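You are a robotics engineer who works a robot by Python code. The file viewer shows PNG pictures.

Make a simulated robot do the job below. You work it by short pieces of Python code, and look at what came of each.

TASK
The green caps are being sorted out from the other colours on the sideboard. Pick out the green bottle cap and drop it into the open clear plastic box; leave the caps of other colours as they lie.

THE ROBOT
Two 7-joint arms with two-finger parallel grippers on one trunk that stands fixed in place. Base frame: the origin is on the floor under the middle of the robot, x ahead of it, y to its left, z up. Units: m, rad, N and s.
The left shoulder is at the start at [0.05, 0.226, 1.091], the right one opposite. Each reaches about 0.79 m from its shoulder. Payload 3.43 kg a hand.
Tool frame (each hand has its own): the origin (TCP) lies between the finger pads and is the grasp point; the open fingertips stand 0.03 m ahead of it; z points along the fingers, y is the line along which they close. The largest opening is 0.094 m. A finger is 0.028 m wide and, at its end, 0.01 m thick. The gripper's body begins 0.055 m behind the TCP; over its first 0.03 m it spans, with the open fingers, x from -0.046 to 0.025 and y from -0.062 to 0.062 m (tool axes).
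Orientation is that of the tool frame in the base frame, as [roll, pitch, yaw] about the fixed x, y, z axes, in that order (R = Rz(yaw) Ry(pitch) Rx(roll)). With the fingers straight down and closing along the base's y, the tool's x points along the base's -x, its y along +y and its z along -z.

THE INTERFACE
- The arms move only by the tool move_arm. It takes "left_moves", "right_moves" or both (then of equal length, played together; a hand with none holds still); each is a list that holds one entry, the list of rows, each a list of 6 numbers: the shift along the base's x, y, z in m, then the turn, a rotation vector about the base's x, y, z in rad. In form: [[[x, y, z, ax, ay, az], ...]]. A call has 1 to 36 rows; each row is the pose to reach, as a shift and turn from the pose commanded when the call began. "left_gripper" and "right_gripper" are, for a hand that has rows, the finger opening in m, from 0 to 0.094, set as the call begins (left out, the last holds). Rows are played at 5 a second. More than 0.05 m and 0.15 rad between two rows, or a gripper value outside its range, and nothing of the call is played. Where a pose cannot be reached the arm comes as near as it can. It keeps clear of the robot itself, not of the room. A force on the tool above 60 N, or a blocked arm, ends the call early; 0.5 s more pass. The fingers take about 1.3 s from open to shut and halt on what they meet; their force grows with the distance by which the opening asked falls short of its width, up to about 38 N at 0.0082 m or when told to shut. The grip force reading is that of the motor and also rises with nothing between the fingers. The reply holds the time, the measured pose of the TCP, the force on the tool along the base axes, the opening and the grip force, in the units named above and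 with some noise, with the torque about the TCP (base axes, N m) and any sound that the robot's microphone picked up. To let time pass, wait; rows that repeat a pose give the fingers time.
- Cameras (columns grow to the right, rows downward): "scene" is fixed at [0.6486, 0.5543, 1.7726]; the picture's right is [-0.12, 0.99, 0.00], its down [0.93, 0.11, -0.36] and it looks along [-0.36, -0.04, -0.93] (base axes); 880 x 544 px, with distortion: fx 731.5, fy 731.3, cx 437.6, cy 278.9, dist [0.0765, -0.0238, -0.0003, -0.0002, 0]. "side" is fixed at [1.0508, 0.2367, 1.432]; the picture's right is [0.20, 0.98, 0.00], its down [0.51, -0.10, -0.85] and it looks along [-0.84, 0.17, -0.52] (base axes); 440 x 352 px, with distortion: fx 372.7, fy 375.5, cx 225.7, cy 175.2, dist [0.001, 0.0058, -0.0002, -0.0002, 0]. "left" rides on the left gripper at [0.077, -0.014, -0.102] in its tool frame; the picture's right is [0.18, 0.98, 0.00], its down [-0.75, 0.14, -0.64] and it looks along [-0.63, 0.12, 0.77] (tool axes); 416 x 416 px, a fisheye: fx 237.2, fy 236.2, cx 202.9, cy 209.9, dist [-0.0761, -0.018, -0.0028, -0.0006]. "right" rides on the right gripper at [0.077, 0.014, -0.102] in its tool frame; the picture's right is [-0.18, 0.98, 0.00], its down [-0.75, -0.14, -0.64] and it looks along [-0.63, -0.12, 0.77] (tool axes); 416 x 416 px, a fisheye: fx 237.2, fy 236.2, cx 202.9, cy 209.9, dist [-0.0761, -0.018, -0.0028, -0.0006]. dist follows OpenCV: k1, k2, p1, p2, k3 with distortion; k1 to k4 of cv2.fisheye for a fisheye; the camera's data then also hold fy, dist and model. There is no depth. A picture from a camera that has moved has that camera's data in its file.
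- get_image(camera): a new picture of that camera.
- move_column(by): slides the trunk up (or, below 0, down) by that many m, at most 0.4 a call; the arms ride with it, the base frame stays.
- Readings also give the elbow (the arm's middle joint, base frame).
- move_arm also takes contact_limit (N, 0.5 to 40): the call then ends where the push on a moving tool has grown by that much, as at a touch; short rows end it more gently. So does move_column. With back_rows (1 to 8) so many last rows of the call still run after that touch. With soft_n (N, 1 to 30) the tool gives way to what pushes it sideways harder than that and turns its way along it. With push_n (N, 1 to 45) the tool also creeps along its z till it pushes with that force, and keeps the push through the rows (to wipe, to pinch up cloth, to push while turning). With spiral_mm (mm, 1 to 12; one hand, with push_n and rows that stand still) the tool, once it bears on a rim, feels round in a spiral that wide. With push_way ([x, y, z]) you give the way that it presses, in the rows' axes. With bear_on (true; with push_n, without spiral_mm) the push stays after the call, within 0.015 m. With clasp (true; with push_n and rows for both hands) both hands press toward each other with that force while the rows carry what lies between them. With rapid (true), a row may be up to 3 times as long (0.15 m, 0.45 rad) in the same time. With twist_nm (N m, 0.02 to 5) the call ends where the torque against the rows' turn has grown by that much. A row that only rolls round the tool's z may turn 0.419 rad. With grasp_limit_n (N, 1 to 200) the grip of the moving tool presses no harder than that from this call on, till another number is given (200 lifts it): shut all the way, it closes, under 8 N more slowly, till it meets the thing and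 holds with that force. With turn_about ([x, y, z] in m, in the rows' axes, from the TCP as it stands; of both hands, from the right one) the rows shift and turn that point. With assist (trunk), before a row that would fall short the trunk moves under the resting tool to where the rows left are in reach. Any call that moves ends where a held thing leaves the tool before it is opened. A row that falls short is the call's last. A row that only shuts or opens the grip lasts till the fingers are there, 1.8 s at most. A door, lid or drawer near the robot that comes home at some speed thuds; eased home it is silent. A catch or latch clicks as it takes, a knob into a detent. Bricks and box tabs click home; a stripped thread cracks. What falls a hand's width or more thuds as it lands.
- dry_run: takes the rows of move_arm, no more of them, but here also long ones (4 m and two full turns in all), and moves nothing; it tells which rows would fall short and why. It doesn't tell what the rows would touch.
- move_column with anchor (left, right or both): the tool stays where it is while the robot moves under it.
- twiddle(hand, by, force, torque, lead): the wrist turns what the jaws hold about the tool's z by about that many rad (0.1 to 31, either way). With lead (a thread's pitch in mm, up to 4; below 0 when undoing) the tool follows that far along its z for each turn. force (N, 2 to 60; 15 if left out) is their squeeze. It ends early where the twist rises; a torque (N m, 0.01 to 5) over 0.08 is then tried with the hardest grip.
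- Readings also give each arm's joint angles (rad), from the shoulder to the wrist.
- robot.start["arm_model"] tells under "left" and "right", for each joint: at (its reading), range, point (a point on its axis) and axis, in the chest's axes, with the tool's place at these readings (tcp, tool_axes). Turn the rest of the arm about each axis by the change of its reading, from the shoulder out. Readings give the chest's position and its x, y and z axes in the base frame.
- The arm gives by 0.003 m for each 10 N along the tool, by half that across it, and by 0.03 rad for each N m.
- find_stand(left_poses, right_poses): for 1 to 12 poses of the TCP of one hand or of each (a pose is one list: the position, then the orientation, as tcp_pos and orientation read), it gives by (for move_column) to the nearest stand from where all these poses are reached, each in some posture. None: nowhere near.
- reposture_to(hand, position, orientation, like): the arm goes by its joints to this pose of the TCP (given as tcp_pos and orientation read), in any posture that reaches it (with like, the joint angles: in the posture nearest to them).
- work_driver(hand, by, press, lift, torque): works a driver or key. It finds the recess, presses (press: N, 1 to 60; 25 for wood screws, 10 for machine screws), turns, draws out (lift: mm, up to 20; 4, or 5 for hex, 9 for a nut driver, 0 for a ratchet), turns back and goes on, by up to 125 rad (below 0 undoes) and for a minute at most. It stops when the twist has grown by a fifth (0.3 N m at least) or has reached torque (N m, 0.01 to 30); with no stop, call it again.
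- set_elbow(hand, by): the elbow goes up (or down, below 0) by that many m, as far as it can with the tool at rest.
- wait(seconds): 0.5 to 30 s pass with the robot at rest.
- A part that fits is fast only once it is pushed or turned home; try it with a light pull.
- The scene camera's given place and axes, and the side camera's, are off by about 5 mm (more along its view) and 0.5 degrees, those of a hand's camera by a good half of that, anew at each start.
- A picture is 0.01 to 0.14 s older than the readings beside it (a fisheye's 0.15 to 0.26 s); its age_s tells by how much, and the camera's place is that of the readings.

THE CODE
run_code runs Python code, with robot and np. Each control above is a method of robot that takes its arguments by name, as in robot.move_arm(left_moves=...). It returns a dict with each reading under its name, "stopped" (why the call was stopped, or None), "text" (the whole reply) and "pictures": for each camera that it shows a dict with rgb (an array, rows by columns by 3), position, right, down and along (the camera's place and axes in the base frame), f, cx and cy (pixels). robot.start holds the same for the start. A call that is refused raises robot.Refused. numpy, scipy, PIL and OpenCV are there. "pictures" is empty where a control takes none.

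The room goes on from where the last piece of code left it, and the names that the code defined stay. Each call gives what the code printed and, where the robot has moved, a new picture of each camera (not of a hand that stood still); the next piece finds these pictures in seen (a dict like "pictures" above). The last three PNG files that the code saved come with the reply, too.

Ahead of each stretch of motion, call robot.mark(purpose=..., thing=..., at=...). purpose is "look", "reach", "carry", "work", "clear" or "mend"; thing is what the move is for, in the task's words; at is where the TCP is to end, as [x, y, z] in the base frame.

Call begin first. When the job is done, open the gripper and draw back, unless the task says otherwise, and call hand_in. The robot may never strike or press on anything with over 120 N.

Request:
begin()

```text
The code runs in /workdir/runs/start0.
clock: 0.0
left_tcp_pos: [0.3058, 0.3242, 1.1612]
left_orientation: [3.141, 0.001, -3.14]
left_contact_force: [0.7, 0.2, 0.7]
left_wrist_torque: [0.01, -0.01, 0.03]
left_finger_gap: 0.0941
left_finger_force: 0.1
left_joint angles: [0.094, 2.244, 0.412, 1.913, 2.388, -1.737, 0.531]
left_elbow: [0.0495, 0.4584, 1.2873]
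right_tcp_pos: [0.4068, 0.0383, 1.0904]
right_orientation: [3.141, 0.001, -3.141]
right_contact_force: [-0.7, 0.0, -0.9]
right_wrist_torque: [-0.01, -0.01, 0.01]
right_finger_gap: 0.0942
right_finger_force: 0.0
right_joint angles: [1.857, 0.082, -1.304, 1.398, -1.326, 1.895, -1.747]
right_elbow: [0.3403, -0.2305, 1.1839]
trunk travel left (down, up): [-0.119, 0.148]
chest position: [-0.0005, 0.0005, 1.0918]
chest axes: [[1.0, -0.0002, 0.0], [0.0002, 1.0, 0.0], [0.0, 0.0, 1.0]]
at 0 s; pictures: scene, right, left, side
```

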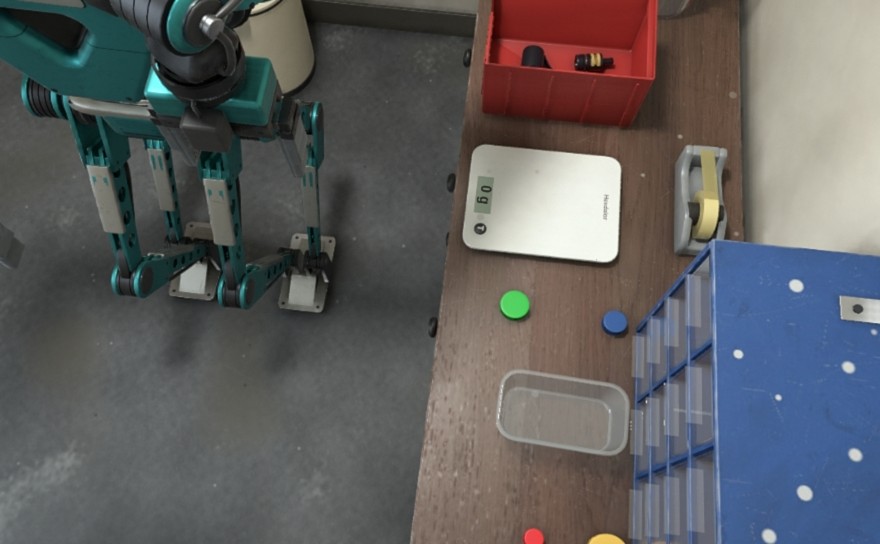

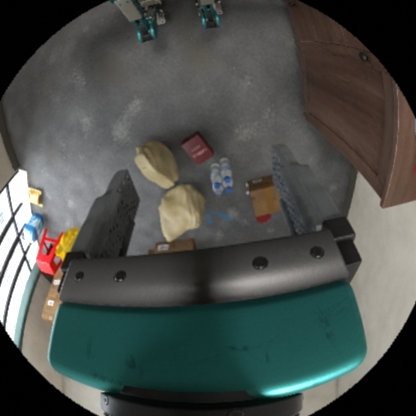

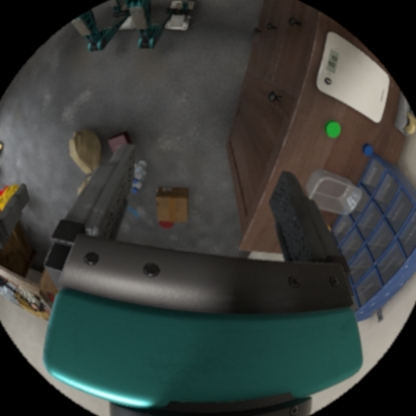

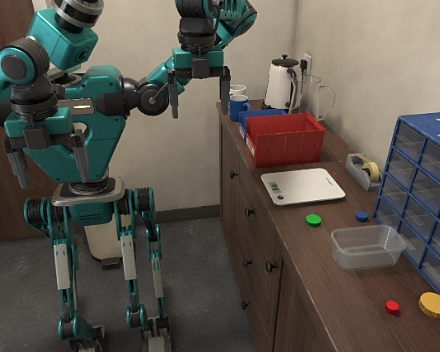

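```python
import cv2, json
from PIL import Image
S=robot.start
print(S.keys())
for k,p in S['pictures'].items():
    print(k,{a:(b if a!='rgb' else b.shape) for a,b in p.items()})
print(S['arm_model'])
P=S['pictures']
def crop(p,box,s,name):
    im=Image.fromarray(p['rgb']).crop(box); im=im.resize((im.width*s,im.height*s),Image.BICUBIC); im.save(name)
crop(P['scene'],(440,260,700,544),4,'a.png')
crop(P['side'],(260,160,440,340),5,'b.png')
crop(P['left'],(280,80,416,240),6,'c.png')
```

```text
dict_keys(['stopped', 'text', 'clock', 'left_tcp_pos', 'left_orientation', 'left_contact_force', 'left_wrist_torque', 'left_finger_gap', 'left_finger_force', 'left_joint angles', 'left_elbow', 'right_tcp_pos', 'right_orientation', 'right_contact_force', 'right_wrist_torque', 'right_finger_gap', 'right_finger_force', 'right_joint angles', 'right_elbow', 'trunk travel left (down, up)', 'chest position', 'chest axes', 'pictures', 'arm_model'])
scene {'position': array([0.6486, 0.5543, 1.7726]), 'right': array([-0.1227,  0.9924,  0.    ]), 'down': array([ 0.9258,  0.1145, -0.3602]), 'along': array([-0.3574, -0.0442, -0.9329]), 'f': 731.5, 'cx': 437.6, 'cy': 278.9, 'fy': 731.3, 'dist': array([ 0.0765, -0.0238, -0.0003, -0.0002,  0.    ]), 'model': 'radial', 'age_s': 0.128, 'rgb': (544, 880, 3)}
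right {'position': array([0.331 , 0.0528, 1.1919]), 'right': array([0.1847, 0.9828, 0.0013]), 'down': array([ 0.753 , -0.1423,  0.6425]), 'along': array([ 0.6316, -0.1176, -0.7662]), 'f': 237.2, 'cx': 202.9, 'cy': 209.9, 'fy': 236.2, 'dist': array([-0.0761, -0.018 , -0.0028, -0.0006]), 'model': 'fisheye', 'age_s': 0.179, 'rgb': (416, 416, 3)}
left {'position': array([0.2274, 0.3104, 1.2621]), 'right': array([-1.870e-01,  9.824e-01, -4.000e-04]), 'down': array([0.7515, 0.1433, 0.644 ]), 'along': array([ 0.6327,  0.1201, -0.7651]), 'f': 237.2, 'cx': 202.9, 'cy': 209.9, 'fy': 236.2, 'dist': array([-0.0761, -0.018 , -0.0028, -0.0006]), 'model': 'fisheye', 'age_s': 0.203, 'rgb': (416, 416, 3)}
side {'position': array([1.0508, 0.2367, 1.432 ]), 'right': array([0.1955, 0.9807, 0.    ]), 'down': array([ 0.5133, -0.1023, -0.8521]), 'along': array([-0.8356,  0.1665, -0.5234]), 'f': 372.7, 'cx': 225.7, 'cy': 175.2, 'fy': 375.5, 'dist': array([ 0.001 ,  0.0058, -0.0002, -0.0002,  0.    ]), 'model': 'radial', 'age_s': 0.127, 'rgb': (352, 440, 3)}
{'left': {'at': [0.09495, 2.24502, 0.41172, 1.91306, 2.38744, -1.73678, 0.53023], 'range': [[-1.15192, 2.96706], [-0.40143, 2.56563], [-2.56563, 2.56563], [0.03491, 2.51327], [-2.86234, 2.86234], [-2.00713, 2.00713], [-3.00197, 3.00197]], 'point': [[0.05, 0.1612, 0.0], [0.05, 0.2256, 0.0], [0.0446, 0.2968, 0.0566], [0.0497, 0.4579, 0.1968], [0.1346, 0.4242, 0.2268], [0.3048, 0.3247, 0.2601], [0.3049, 0.3247, 0.2051]], 'axis': [[0.0, -1.0, 0.0], [0.9955, 0.0, 0.0948], [0.0592, -0.7812, -0.6215], [0.4662, 0.5721, -0.6747], [-0.8514, 0.4975, -0.1664], [-0.5044, -0.8635, -0.0005], [-0.0013, 0.0002, 1.0]], 'slides': [False, False, False, False, False, False, False], 'tcp': [0.305, 0.3247, 0.0701], 'tool_axes': [[-1.0, -0.0015, -0.0013], [-0.0015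, 1.0, -0.0002], [0.0013, -0.0002, -1.0]]}, 'right': {'at': [1.85738, 0.08221, -1.30394, 1.39818, -1.32575, 1.89543, -1.74673], 'range': [[-1.15192, 2.96706], [-0.40143, 2.56563], [-2.56563, 2.56563], [0.03491, 2.51327], [-2.86234, 2.86234], [-2.00713, 2.00713], [-3.00197, 3.00197]], 'point': [[0.05, -0.1612, 0.0], [0.05, -0.2256, 0.0], [0.1371, -0.2331, 0.0257], [0.3404, -0.2313, 0.0911], [0.3749, -0.1485, 0.1258], [0.4079, 0.038, 0.1897], [0.408, 0.0381, 0.1347]], 'axis': [[0.0, -1.0, 0.0], [0.2827, 0.0, -0.9592], [0.956, -0.0821, 0.2818], [-0.2935, -0.2629, 0.9191], [0.1655, 0.933, 0.3197], [-0.9846, 0.1748, -0.0004], [0.0005, 0.0006, -1.0]], 'slides': [False, False, False, False, False, False, False], 'tcp': [0.408, 0.0381, -0.0003], 'tool_axes': [[-1.0, -0.0002, -0.0005], [-0.0002, 1.0, 0.0006], [0.0005, 0.0006, -1.0]]}}
at 0 s; pictures: a.png, b.png, c.png
```

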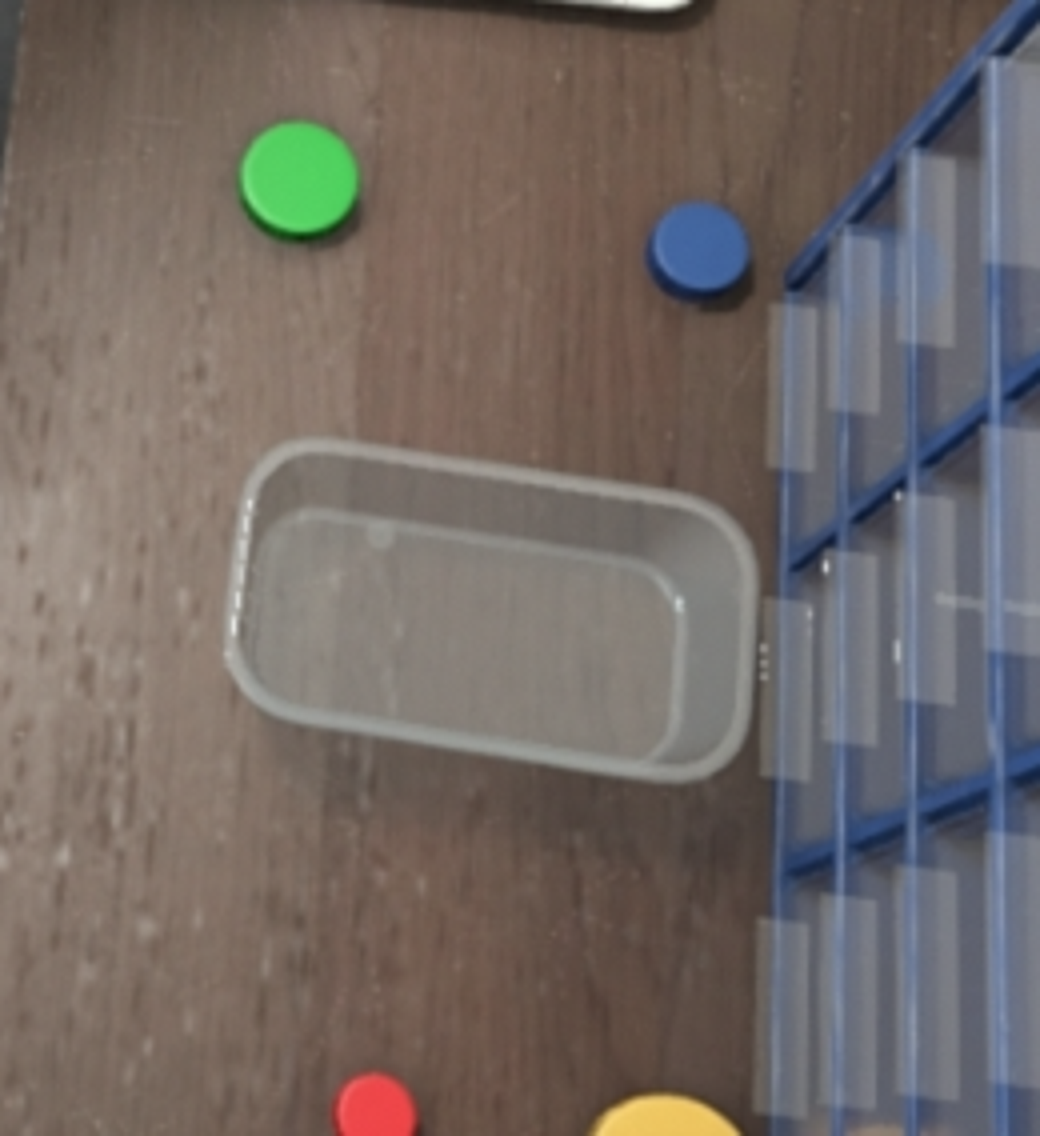

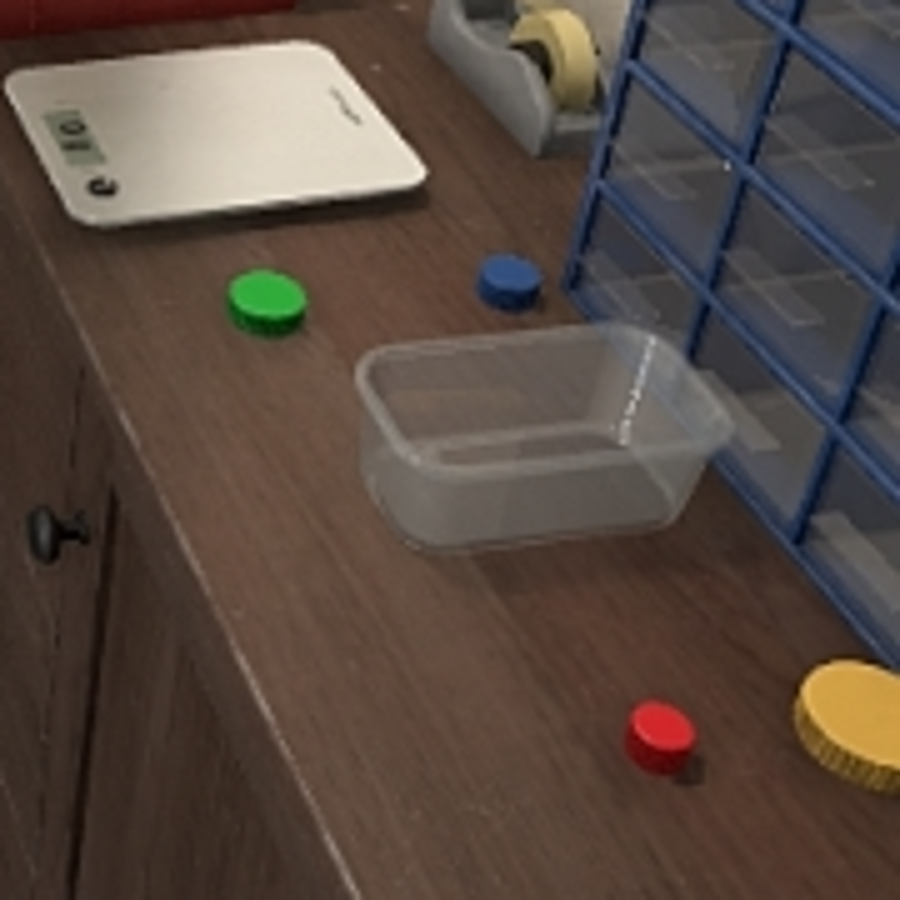

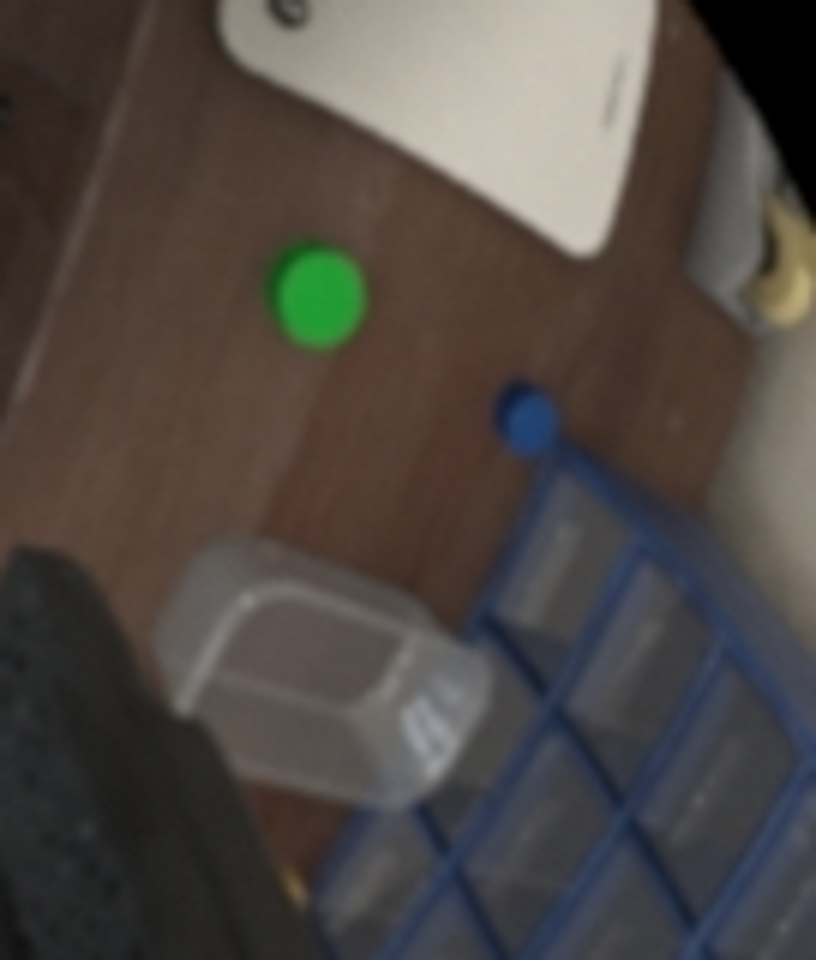

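```python
from scipy.spatial.transform import Rotation as Rot
def KD(p): return np.array([[p['f'],0,p['cx']],[0,p['fy'],p['cy']],[0,0,1.]]), np.array(p['dist'],float)
def RC(p): return np.array([p['right'],p['down'],p['along']]).T
def ray(p,uv):
    K,D=KD(p); a=np.array([[uv]],float)
    n=(cv2.fisheye.undistortPoints(a,K,D) if p['model']=='fisheye' else cv2.undistortPoints(a,K,D))[0,0]
    d=RC(p)@np.array([n[0],n[1],1.]); return np.array(p['position']),d/np.linalg.norm(d)
def proj(p,X):
    K,D=KD(p); X=np.atleast_2d(X); c=((X-p['position'])@RC(p)).reshape(-1,1,3)
    f=cv2.fisheye.projectPoints if p['model']=='fisheye' else cv2.projectPoints
    return f(c,np.zeros(3),np.zeros(3),K,D)[0].reshape(-1,2)
def tri(obs):
    A=np.zeros((3,3));b=np.zeros(3);rs=[ray(p,uv) for p,uv in obs]
    for o,d in rs:
        M=np.eye(3)-np.outer(d,d);A+=M;b+=M@o
    X=np.linalg.solve(A,b)
    return X.round(4),[round(float(np.linalg.norm(np.cross(X-o,d))),4) for o,d in rs]
def onz(p,uv,z):
    o,d=ray(p,uv); return (o+d*(z-o[2])/d[2]).round(4)
a=lambda x,y:(440+(x+.5)/4-.5,260+(y+.5)/4-.5)
b=lambda x,y:(260+(x+.5)/5-.5,160+(y+.5)/5-.5)
c=lambda x,y:(280+(x+.5)/6-.5,80+(y+.5)/6-.5)
sc,sd,lf=P['scene'],P['side'],P['left']
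print('green',tri([(sc,a(300,177)),(sd,b(267,294)),(lf,c(322,298))]))
print('green',tri([(sc,a(300,177)),(sd,b(267,294))]),tri([(sc,a(300,177)),(lf,c(322,298))]),tri([(sd,b(267,294)),(lf,c(322,298))]))
print('blue',tri([(sc,a(701,246)),(sd,b(510,272)),(lf,c(531,423))]))
print('red',tri([(sc,a(376,1112)),(sd,b(662,725))]))
print('cab corner bottom',tri([(sc,a(790,285)),(sd,b(570,287)),(lf,c(558,445))]))
print('cab corner top',tri([(sc,(714,240)),(sd,(399.5,116))]))
for z in (0.85,0.86,0.87):
    print(z,[onz(sc,a(*u),z) for u in [(242,177),(358,177),(300,121),(300,234)]])
```

```text
green (array([0.3089, 0.6237, 0.8082]), [0.0069, 0.0056, 0.0037])
green (array([0.3028, 0.6245, 0.7991]), [0.0051, 0.0051]) (array([0.308 , 0.6187, 0.8217]), [0.0002, 0.0002]) (array([0.3112, 0.6277, 0.8044]), [0.0023, 0.0023])
blue (array([0.3179, 0.7613, 0.8095]), [0.007, 0.0059, 0.0037])
red (array([0.6066, 0.6723, 0.8012]), [0.0045, 0.0045])
cab corner bottom (array([0.3241, 0.7954, 0.7989]), [0.0073, 0.0064, 0.004])
cab corner top (array([0.3133, 0.8003, 1.0864]), [0.0064, 0.0064])
0.85 [array([0.3204, 0.5977, 0.85  ]), array([0.3156, 0.636 , 0.85  ]), array([0.2981, 0.6152, 0.85  ]), array([0.3379, 0.6186, 0.85  ])]
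0.86 [array([0.3239, 0.5973, 0.86  ]), array([0.3192, 0.6351, 0.86  ]), array([0.3019, 0.6145, 0.86  ]), array([0.3412, 0.6179, 0.86  ])]
0.87 [array([0.3275, 0.5968, 0.87  ]), array([0.3228, 0.6343, 0.87  ]), array([0.3057, 0.6139, 0.87  ]), array([0.3446, 0.6172, 0.87  ])]
at 0 s; pictures: none, as the robot has not moved
```

```python
im=[robot.get_image(camera=k)['pictures'][k] for k in ['scene']*4+['side']*6+['left']*6]
def avg(L):
    p=dict(L[0]); p['rgb']=np.mean([x['rgb'].astype(float) for x in L],0).round().astype(np.uint8)
    for k in ['position','right','down','along']: p[k]=np.mean([x[k] for x in L],0)
    return p
sc,sd,lf=avg(im[:4]),avg(im[4:10]),avg(im[10:])
print([x['position'] for x in im[10:]])
crop(sc,(440,0,760,280),4,'a.png')
crop(sd,(220,90,400,240),6,'b.png')
crop(lf,(240,0,416,160),6,'c.png')
for z in (0.84,0.85,0.86):
    print(z)
    print(' sc',[onz(sc,a(*u),z)[:2] for u in [(240,560),(500,464),(749,650),(480,746)]])
    print(' sd',[onz(sd,b(*u),z)[:2] for u in [(385,420),(500,337),(690,375),(570,463)]])
    print(' lf',[onz(lf,c(*u),z)[:2] for u in [(215,655),(380,617),(460,735),(300,790)]])
print('cab base',[onz(sc,a(*u),0.8) for u in [(790,285),(780,880),(778,1130)]], [onz(sd,b(*u),0.795) for u in [(570,287),(795,540),(890,655)]])
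print('cab top',[onz(sc,u,1.09) for u in [(714,240),(716,400),(717,540)]])
print('edge',[onz(sc,u,0.795) for u in [(470,100),(445,270),(412,530)]])
```

```text
[array([0.2274, 0.3104, 1.2621]), array([0.2274, 0.3104, 1.2621]), array([0.2274, 0.3104, 1.2621]), array([0.2274, 0.3104, 1.2621]), array([0.2274, 0.3104, 1.2621]), array([0.2274, 0.3104, 1.2621])]
0.84
 sc [array([0.4462, 0.6094]), array([0.4045, 0.69  ]), array([0.4543, 0.7709]), array([0.4949, 0.6889])]
 sd [array([0.4542, 0.6203]), array([0.4093, 0.7029]), array([0.4533, 0.7787]), array([0.4973, 0.6901])]
 lf [array([0.4612, 0.6278]), array([0.4235, 0.701 ]), array([0.469 , 0.7885]), array([0.5178, 0.7097])]
0.85
 sc [array([0.4484, 0.6088]), array([0.4071, 0.6885]), array([0.4564, 0.7686]), array([0.4966, 0.6875])]
 sd [array([0.4643, 0.6138]), array([0.4201, 0.695 ]), array([0.4634, 0.7695]), array([0.5066, 0.6824])]
 lf [array([0.4556, 0.6203]), array([0.4189, 0.6917]), array([0.4633, 0.7772]), array([0.5109, 0.7002])]
0.86
 sc [array([0.4506, 0.6082]), array([0.4098, 0.6871]), array([0.4585, 0.7663]), array([0.4982, 0.686 ])]
 sd [array([0.4744, 0.6073]), array([0.431 , 0.6871]), array([0.4735, 0.7603]), array([0.516 , 0.6748])]
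 lf [array([0.4501, 0.6128]), array([0.4142, 0.6825]), array([0.4575, 0.7659]), array([0.504 , 0.6908])]
cab base [array([0.3185, 0.7908, 0.8   ]), array([0.5179, 0.7916, 0.8   ]), array([0.5925, 0.7922, 0.8   ])] [array([0.3287, 0.7975, 0.795 ]), array([0.5222, 0.8004, 0.795 ]), array([0.5908, 0.7983, 0.795 ])]
cab top [array([0.311, 0.794, 1.09 ]), array([0.4752, 0.7937, 1.09  ]), array([0.5979, 0.7916, 1.09  ])]
edge [array([-0.0317,  0.5215,  0.795 ]), array([0.2591, 0.5169, 0.795 ]), array([0.6135, 0.5176, 0.795 ])]
at 0 s; pictures: a.png, b.png, c.png
```

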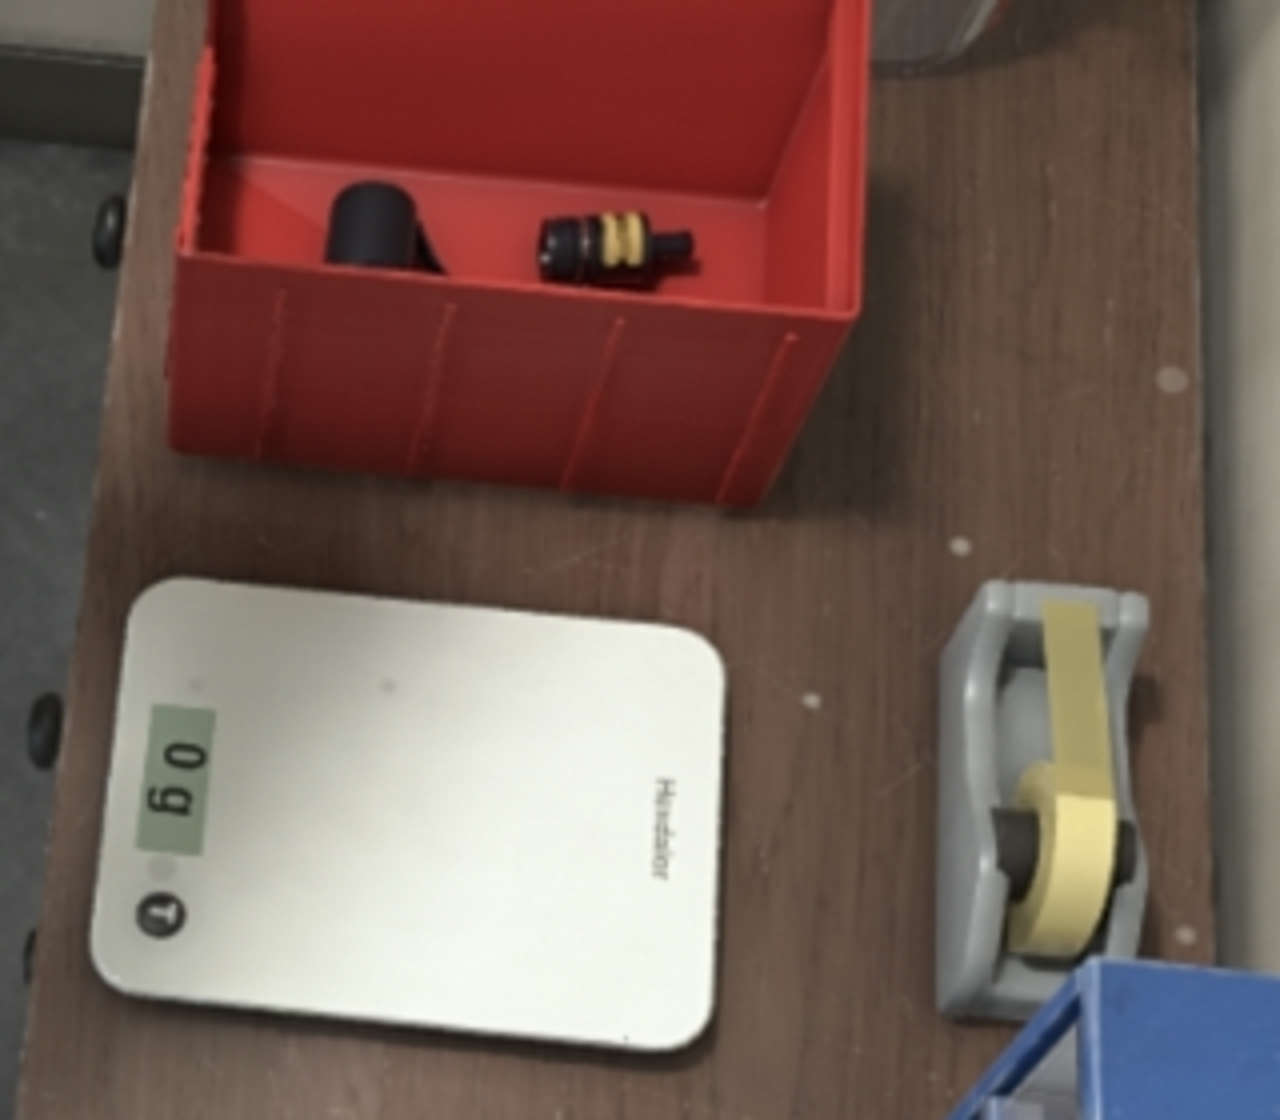

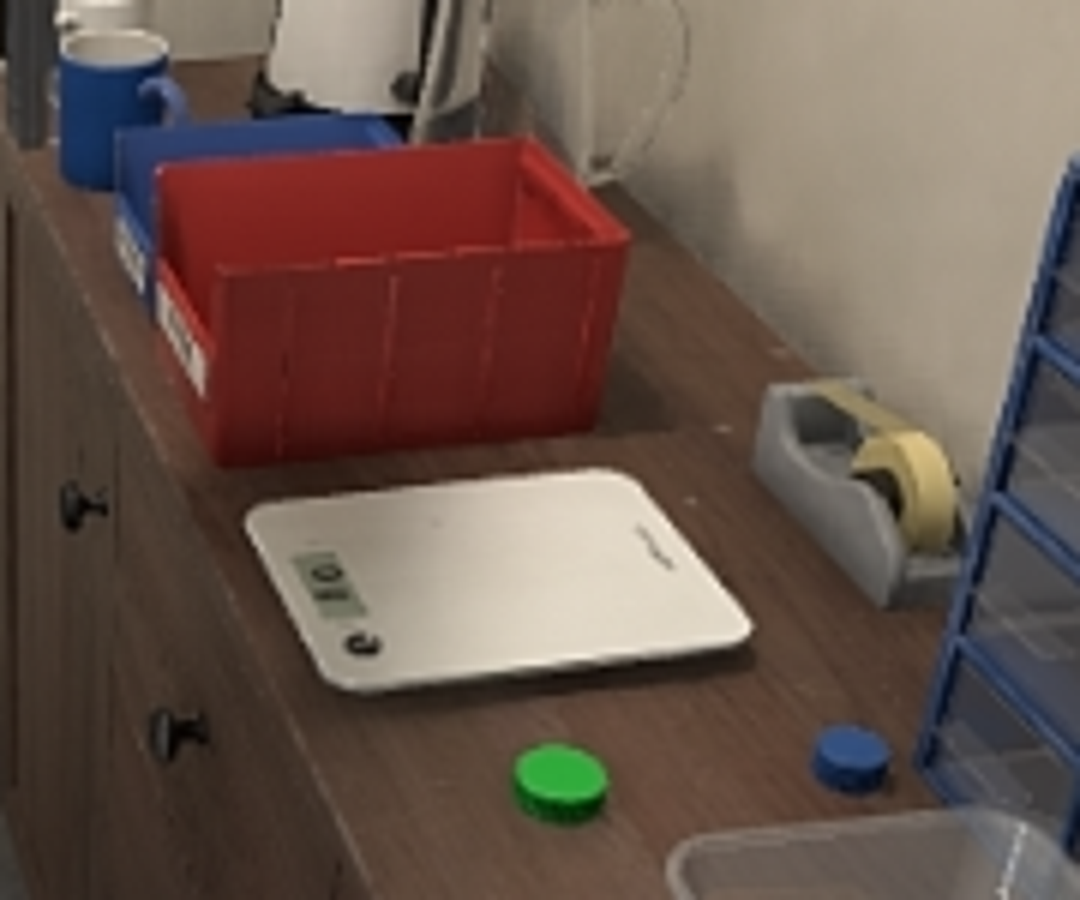

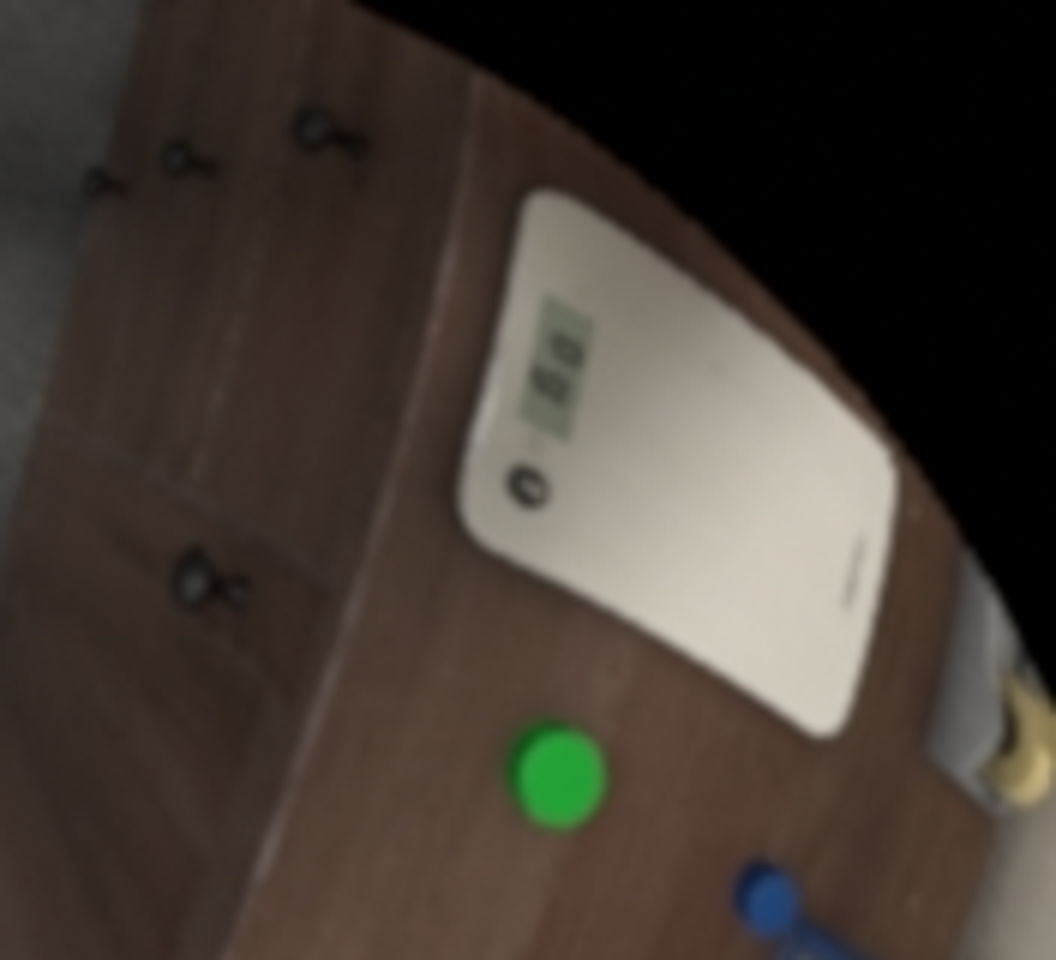

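```python
p0=np.array(S['left_tcp_pos']); R0=Rot.from_euler('xyz',S['left_orientation'])
Rd=Rot.from_euler('xyz',[np.pi,0,-np.pi])
def row(p,R,p0,R0): return list(map(float,np.r_[np.array(p)-p0,(R*R0.inv()).as_rotvec()]))
for lean in (0,0.15,0.25,0.35):
    Rl=Rot.from_rotvec(lean*np.array([-0.9,0.436,0]))*Rd
    rows=[row(p,R,p0,R0) for p,R in [([.308,.55,1.05],Rd),([.308,.622,.92],Rd),([.308,.622,.828],Rd),([.32,.625,.92],Rd),([.458,.68,.92],Rl),([.458,.68,.86],Rl)]]
    print(lean,robot.dry_run(left_moves=[rows])['text'])
```

```text
0 left hand would fall short: row 5, 6 (row 5: the arm is stretched; short by 0.013 m and 0.0 rad; no clear posture reaches the last pose from here; it does with the tool turned by [0.524, 0.0, 0.0] rad about the base axes; with assist the robot looks for a place from which the rows are in reach)
0.15 left hand would fall short: row 5, 6 (row 5: the arm is stretched; short by 0.037 m and 0.035 rad; no clear posture reaches the last pose from here; it does with the tool turned by [0.367, -0.367, 0.017] rad about the base axes; with assist the robot looks for a place from which the rows are in reach)
0.25 left hand would fall short: row 5, 6 (row 5: the arm is stretched; short by 0.049 m and 0.087 rad; no clear posture reaches the last pose from here; with assist the robot looks for a place from which the rows are in reach)
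0.35 left hand would fall short: row 5, 6 (row 5: the arm is stretched; short by 0.057 m and 0.14 rad; no clear posture reaches the last pose from here; with assist the robot looks for a place from which the rows are in reach)
at 0 s; pictures: scene, side
```

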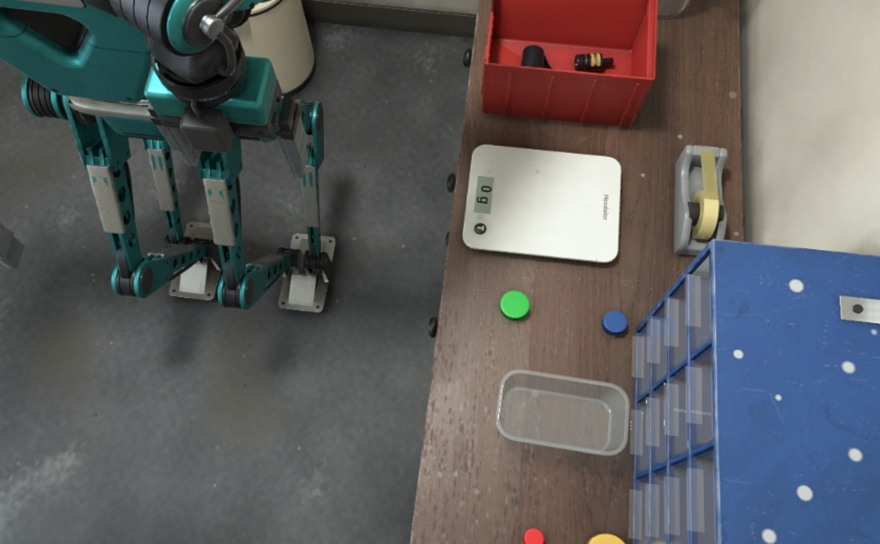

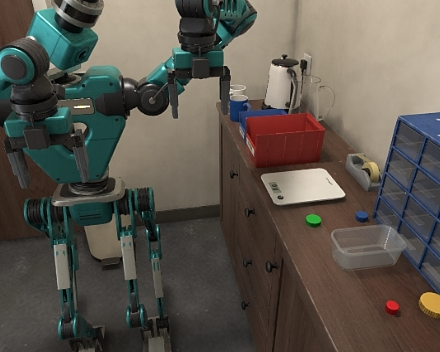

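```python
for lean in (0.15,0.25,0.35):
    Rl=Rot.from_rotvec(lean*np.array([0.8,-0.6,0]))*Rd
    rows=[row(p,R,p0,R0) for p,R in [([.308,.55,1.05],Rd),([.308,.622,.92],Rd),([.308,.622,.828],Rd),([.32,.625,.92],Rd),([.452,.675,.92],Rl),([.455,.68,.86],Rl)]]
    print(lean,robot.dry_run(left_moves=[rows])['text'])
```

```text
0.15 every row is in reach
0.25 every row is in reach
0.35 every row is in reach
at 0 s; pictures: scene, side
```

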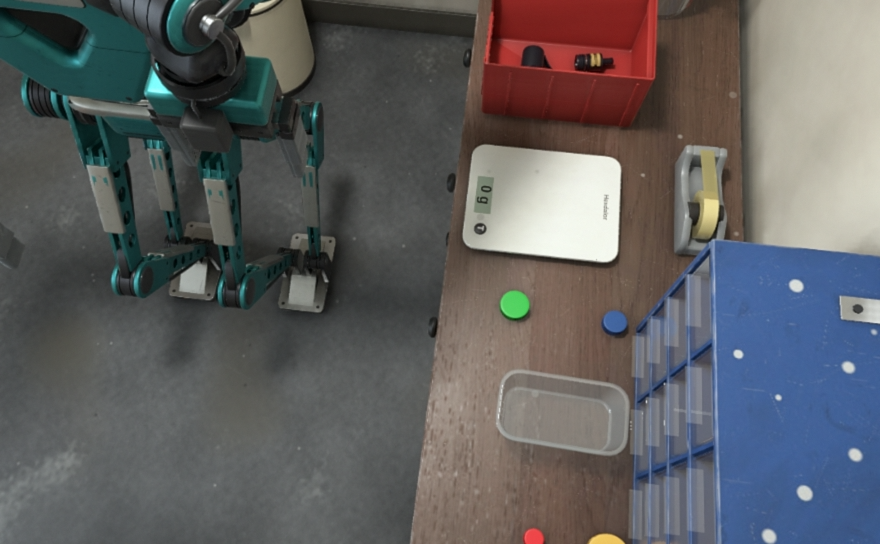

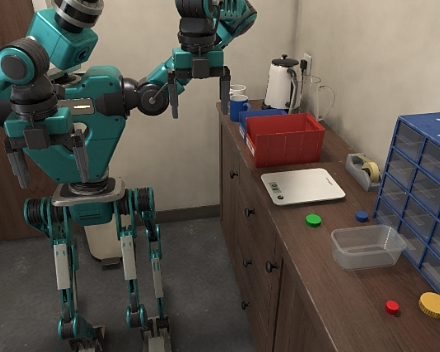

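```python
from math import comb
cur={'p':p0.copy(),'R':R0}
def path(ctrl,R1,n):
    C=np.array([cur['p']]+list(ctrl),float); m=len(C)-1
    t=np.linspace(0,1,400); B=sum(comb(m,i)*(t**i*(1-t)**(m-i))[:,None]*C[i] for i in range(m+1))
    L=np.r_[0,np.cumsum(np.linalg.norm(np.diff(B,axis=0),axis=1))]; L/=L[-1]
    rv=(R1*cur['R'].inv()).as_rotvec(); rows=[]
    for k in range(1,n+1):
        u=k/n; s=u*u*(3-2*u)
        p=np.array([np.interp(s,L,B[:,j]) for j in range(3)])
        rows.append(list(map(float,np.r_[p-cur['p'],rv*s])))
    return rows
def go(rows,**kw):
    r=robot.move_arm(left_moves=[rows],**kw)
    if r['stopped']:
        cur['p']=np.array(r['left_tcp_pos']); cur['R']=Rot.from_euler('xyz',r['left_orientation'])
    else:
        cur['p']=cur['p']+rows[-1][:3]; cur['R']=Rot.from_rotvec(rows[-1][3:])*cur['R']
    print(r['text']); return r
T=[.308,.622,.895]
rows=path([[.306,.50,1.14],[.308,.622,1.04],T],Rd,16)
print(np.linalg.norm(np.diff(np.array(rows)[:,:3],axis=0),axis=1).max())
d=robot.dry_run(left_moves=[rows])['text']; print(d)
if 'every row' in d:
    robot.mark(purpose='reach',thing='green bottle cap',at=T)
    r=go(rows,left_gripper=0.07)
```

```text
0.04093861301834926
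every row is in reach
clock: 3.6
left_tcp_pos: [0.3075, 0.6222, 0.8947]
left_orientation: [3.141, 0.001, -3.14]
left_contact_force: [-0.4, -0.1, -0.4]
left_wrist_torque: [0.01, -0.01, 0.01]
left_finger_gap: 0.0698
left_finger_force: 0.1
left_joint angles: [0.475, 1.806, -0.752, 1.456, 1.817, -1.335, -0.281]
left_elbow: [0.0374, 0.5244, 1.1477]
right_tcp_pos: [0.4068, 0.0382, 1.0904]
right_orientation: [3.141, 0.001, -3.141]
right_contact_force: [0.7, 0.6, -0.4]
right_wrist_torque: [-0.02, 0.01, 0.03]
right_finger_gap: 0.0942
right_finger_force: 0.0
right_joint angles: [1.859, 0.082, -1.304, 1.398, -1.325, 1.895, -1.747]
right_elbow: [0.3403, -0.2305, 1.1839]
left joints allow a turn about the tool's z of: [2.618, -3.316]
trunk travel left (down, up): [-0.119, 0.148]
chest position: [-0.0005, 0.0005, 1.0914]
chest axes: [[1.0, 0.0, 0.0], [0.0, 1.0, 0.0], [0.0, 0.0, 1.0]]
at 4 s; pictures: scene, left, side
```

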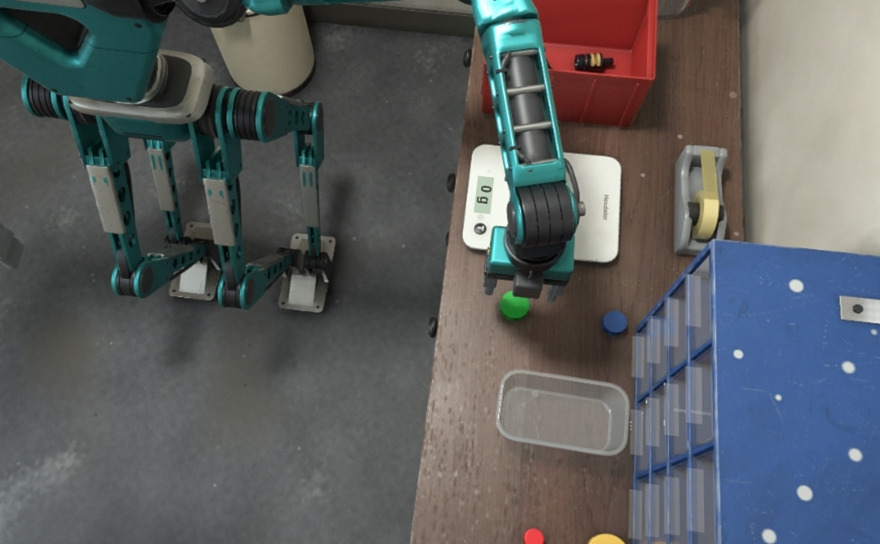

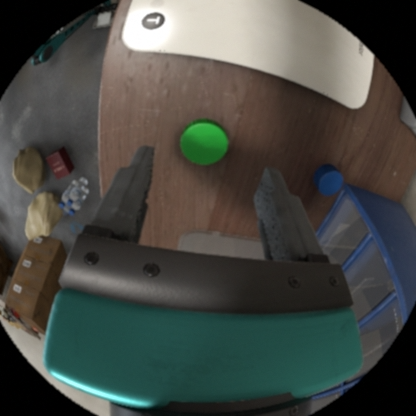

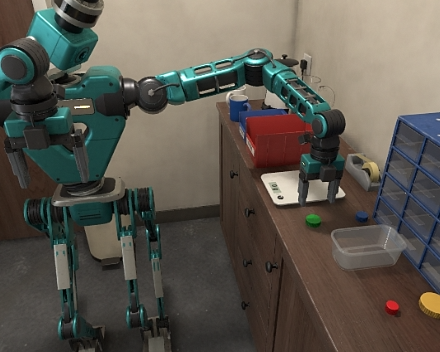

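```python
im=[robot.get_image(camera=k)['pictures'][k] for k in ['scene']*3+['side']*5+['left']*5]
sc2,sd2,lf2=avg(im[:3]),avg(im[3:8]),avg(im[8:])
print({k:lf2[k] for k in ['position','right','down','along']})
tcp=np.array(r['left_tcp_pos'])
tips=np.array([tcp+[dx,sy*dy,-0.03] for sy in(-1,1) for dy in (.035,) for dx in (-.007,0,.007)])
from PIL import ImageDraw
def cropm(p,box,s,name,pts):
    im=Image.fromarray(p['rgb']).crop(box); im=im.resize((im.width*s,im.height*s),Image.BICUBIC); d=ImageDraw.Draw(im)
    for u,v in proj(p,pts):
        x=(u-box[0]+.5)*s-.5;y=(v-box[1]+.5)*s-.5; d.ellipse((x-2,y-2,x+2,y+2),fill='red')
    im.save(name)
cropm(lf2,(120,90,360,230),5,'a.png',tips)
cropm(sd2,(280,160,380,240),10,'b.png',tips)
cropm(sc2,(470,250,580,330),9,'c.png',tips)
```

```text
{'position': array([0.2287, 0.6089, 0.9972]), 'right': array([-0.1847,  0.9828, -0.001 ]), 'down': array([0.7524, 0.142 , 0.6432]), 'along': array([ 0.6323,  0.118 , -0.7657])}
at 4 s; pictures: a.png, b.png, c.png
```

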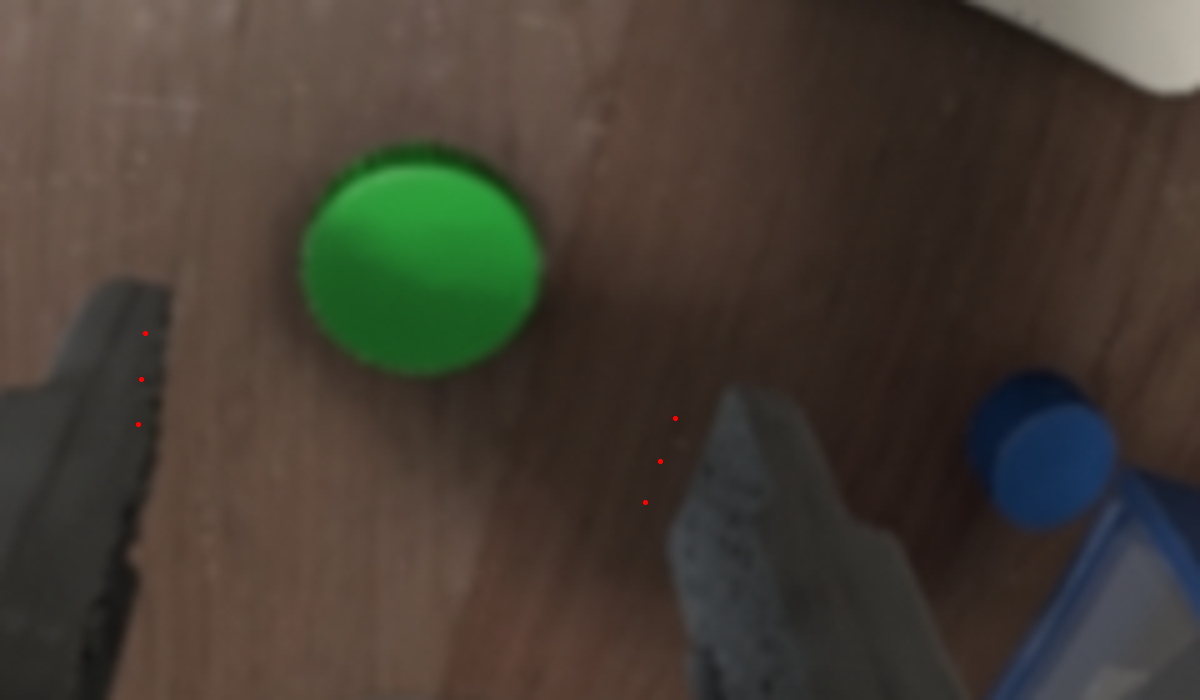

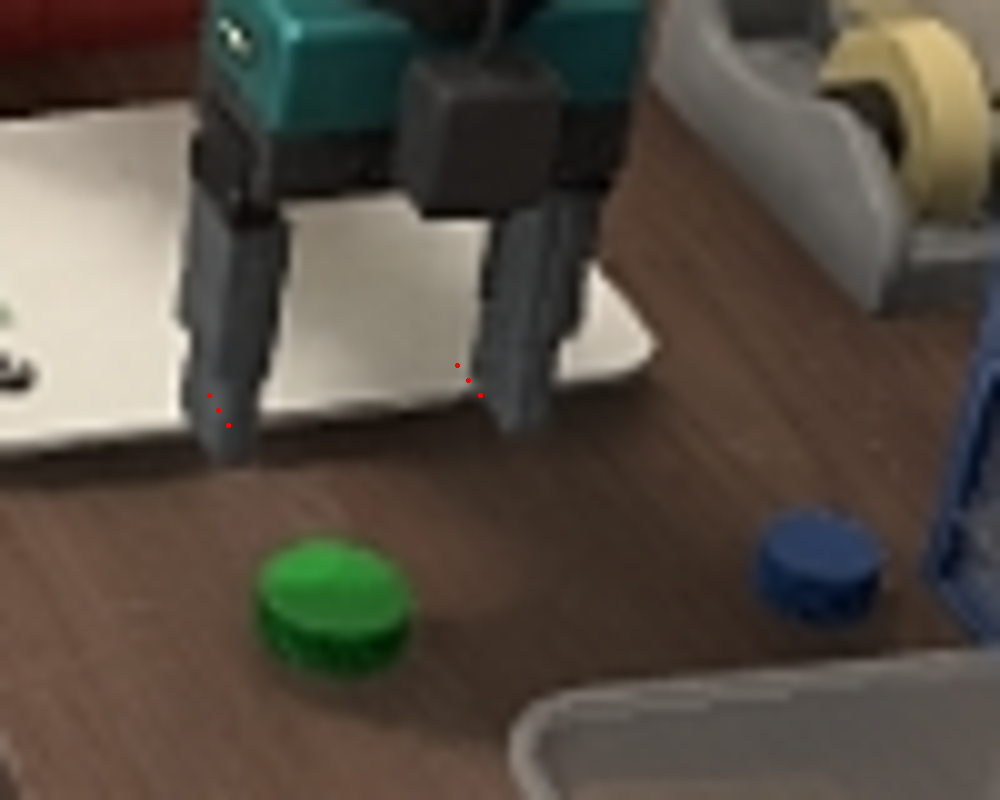

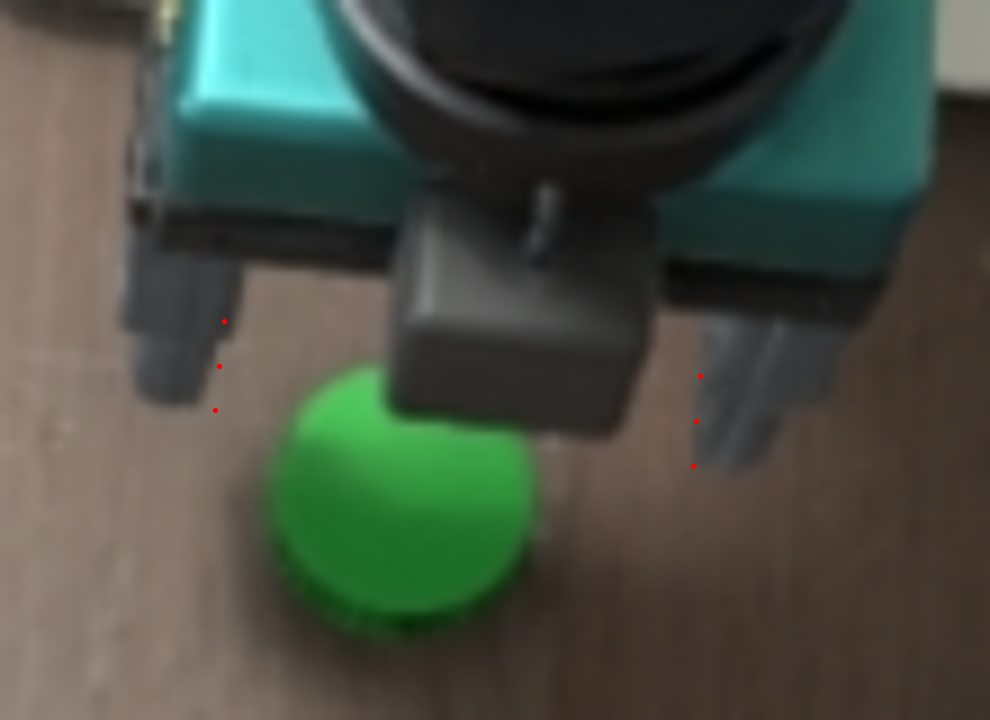

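```python
from scipy.optimize import least_squares
def cr(x0,y0,s): return lambda x,y:(x0+(x+.5)/s-.5,y0+(y+.5)/s-.5)
L2=cr(120,90,5);S2=cr(280,160,10);C2=cr(470,250,9)
A1=cr(440,0,4);B1=cr(220,90,6);C1=cr(240,0,6)
cams={'sc':(sc,0),'sd':(sd,1),'l1':(lf,2),'l2':(lf2,2)}
pts={'green':{'sc':a(300,177),'sd':S2(333,588),'l1':C1(562,778),'l2':L2(423,269)},
'blue':{'sc':a(701,246),'sd':S2(821,546),'l1':C1(771,903),'l2':L2(1054,467)},
'T':{'sc':A1(160,914),'sd':B1(364,643),'l1':C1(528,487),'l2':(153.5,20.5)},
'cabb':{'sc':a(790,285),'sd':b(570,287),'l1':c(558,445),'l2':L2(1125,475)},
'cabt':{'sc':(714,240),'sd':(399.5,116)},
'rb1':{'sc':A1(180,254),'sd':B1(219,270)},'rb2':{'sc':A1(858,316),'sd':B1(630,238)},
'sp1':{'sc':A1(811,700),'sd':B1(691,500),'l1':C1(916,512)},'sp2':{'sc':A1(960,546),'sd':B1(722,428)},
'red':{'sc':a(376,1112),'sd':b(662,725)}}
tipobs=[('l2',-1,-1,L2(171,288)),('l2',-1,1,L2(730,386)),('l2',1,1,L2(668,535)),('sd',1,-1,S2(253,460)),('sd',1,1,S2(503,436)),('sc',1,-1,C2(203,408)),('sc',1,1,C2(697,467))]
def corr(p,x):
    q=dict(p); R=RC(p); q['position']=p['position']+R@x[:3]; R2=R@Rot.from_rotvec(x[3:]).as_matrix()
    q['right'],q['down'],q['along']=R2.T; return q
names=list(pts)
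X0=np.concatenate([tri([(cams[k][0],uv) for k,uv in pts[n].items()])[0] for n in names])
def res(x):
    cc={k:corr(p,x[6*i:6*i+6]) for k,(p,i) in cams.items()}; o=[]
    for i,s in enumerate((1,1,.55)):
        o+=list(x[6*i:6*i+6]/(s*np.array([.004,.004,.007,.007,.007,.007])))
    w=x[18]; o.append((w-.012)/.003)
    for k,sx,sy,uv in tipobs: o+=list((proj(cc[k],tcp+[sx*w,sy*.0355,-.03])[0]-uv)/(1.5 if k=='l2' else .8))
    for j,n in enumerate(names):
        for k,uv in pts[n].items(): o+=list((proj(cc[k],x[19+3*j:22+3*j])[0]-uv)/(1.5 if 'cab' in n else .5))
    return np.array(o)
sol=least_squares(res,np.r_[np.zeros(18),.012,X0],x_scale=.01); x=sol.x
cov=np.linalg.inv(sol.jac.T@sol.jac); sg=np.sqrt(np.diag(cov))
print(sol.cost,x[:18].reshape(3,6).round(4),x[18])
for j,n in enumerate(names): print(n,x[19+3*j:22+3*j].round(4),sg[19+3*j:22+3*j].round(4))
cc={k:corr(p,x[6*i:6*i+6]) for k,(p,i) in cams.items()}
G=x[19:22]
print('dia',np.linalg.norm(onz(cc['l2'],L2(301,266),G[2])-onz(cc['l2'],L2(545,270),G[2])))
for h in (0,.008,.01,.012,.014,.016):
    dv=(cc['sd']['position']-G)*[1,1,0];dv/=np.linalg.norm(dv)
    dl=(cc['l2']['position']-G)*[1,1,0];dl/=np.linalg.norm(dl)
    print(h,(proj(cc['sd'],G+dv*.0205-[0,0,h])[0]-[280,160]+.5)*10,(proj(cc['l2'],G+dl*.0205-[0,0,h])[0]-[120,90]+.5)*5)
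for z in (0.845,0.855,0.865):
    print(z)
    print(' sc',[onz(cc['sc'],a(*u),z)[:2] for u in [(240,560),(500,464),(749,650),(480,746)]])
    print(' sd',[onz(cc['sd'],b(*u),z)[:2] for u in [(385,420),(500,337),(690,375),(570,463)]])
```

```text
8.548002323614938 [[-0.0003  0.0016  0.0018 -0.0041  0.0013  0.005 ]
 [-0.0018 -0.0009  0.0038  0.0045 -0.0014 -0.0019]
 [-0.004  -0.      0.0002  0.0002 -0.0005 -0.0031]] 0.012983418774898812
green [0.3102 0.6207 0.8108] [0.0007 0.0006 0.0014]
blue [0.3198 0.7579 0.8126] [0.0008 0.001  0.0015]
T [0.2042 0.5621 0.817 ] [0.0009 0.0007 0.0016]
cabb [0.3244 0.7923 0.7984] [0.0015 0.0021 0.0028]
cabt [0.3201 0.793  1.0944] [0.0033 0.0028 0.0051]
rb1 [0.0015 0.5424 0.9213] [0.0034 0.0015 0.0036]
rb2 [2.000e-04 7.759e-01 9.195e-01] [0.0034 0.0021 0.0036]
sp1 [0.0807 0.7937 0.7992] [0.0019 0.0018 0.0026]
sp2 [0.0063 0.8484 0.7963] [0.0035 0.0024 0.0043]
red [0.6097 0.6671 0.8138] [0.0017 0.0014 0.003 ]
dia 0.04170875207915003
0 [326.88362254 636.20452503] [423.00979933 159.60289903]
0.008 [323.22772371 660.10003511] [422.95206468 145.56053752]
0.01 [322.31855045 666.04261801] [422.93817066 142.21773019]
0.012 [321.41128572 671.9727621 ] [422.92448395 138.93838102]
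0.014 [320.50592354 677.89050661] [422.91100042 135.72077264]
0.016 [319.60245793 683.79589061] [422.89771602 132.56324651]
0.845
 sc [array([0.4529, 0.6096]), array([0.412 , 0.6897]), array([0.4618, 0.7697]), array([0.5016, 0.6882])]
 sd [array([0.45 , 0.617]), array([0.4048, 0.6993]), array([0.4485, 0.7748]), array([0.4928, 0.6865])]
0.855
 sc [array([0.455, 0.609]), array([0.4146, 0.6883]), array([0.4638, 0.7674]), array([0.5032, 0.6868])]
 sd [array([0.4602, 0.6105]), array([0.4158, 0.6914]), array([0.4588, 0.7656]), array([0.5022, 0.6788])]
0.865
 sc [array([0.4572, 0.6084]), array([0.4172, 0.6868]), array([0.4658, 0.7651]), array([0.5048, 0.6853])]
 sd [array([0.4704, 0.604 ]), array([0.4267, 0.6835]), array([0.469 , 0.7564]), array([0.5117, 0.6711])]
at 4 s; pictures: none, as the robot has not moved
```

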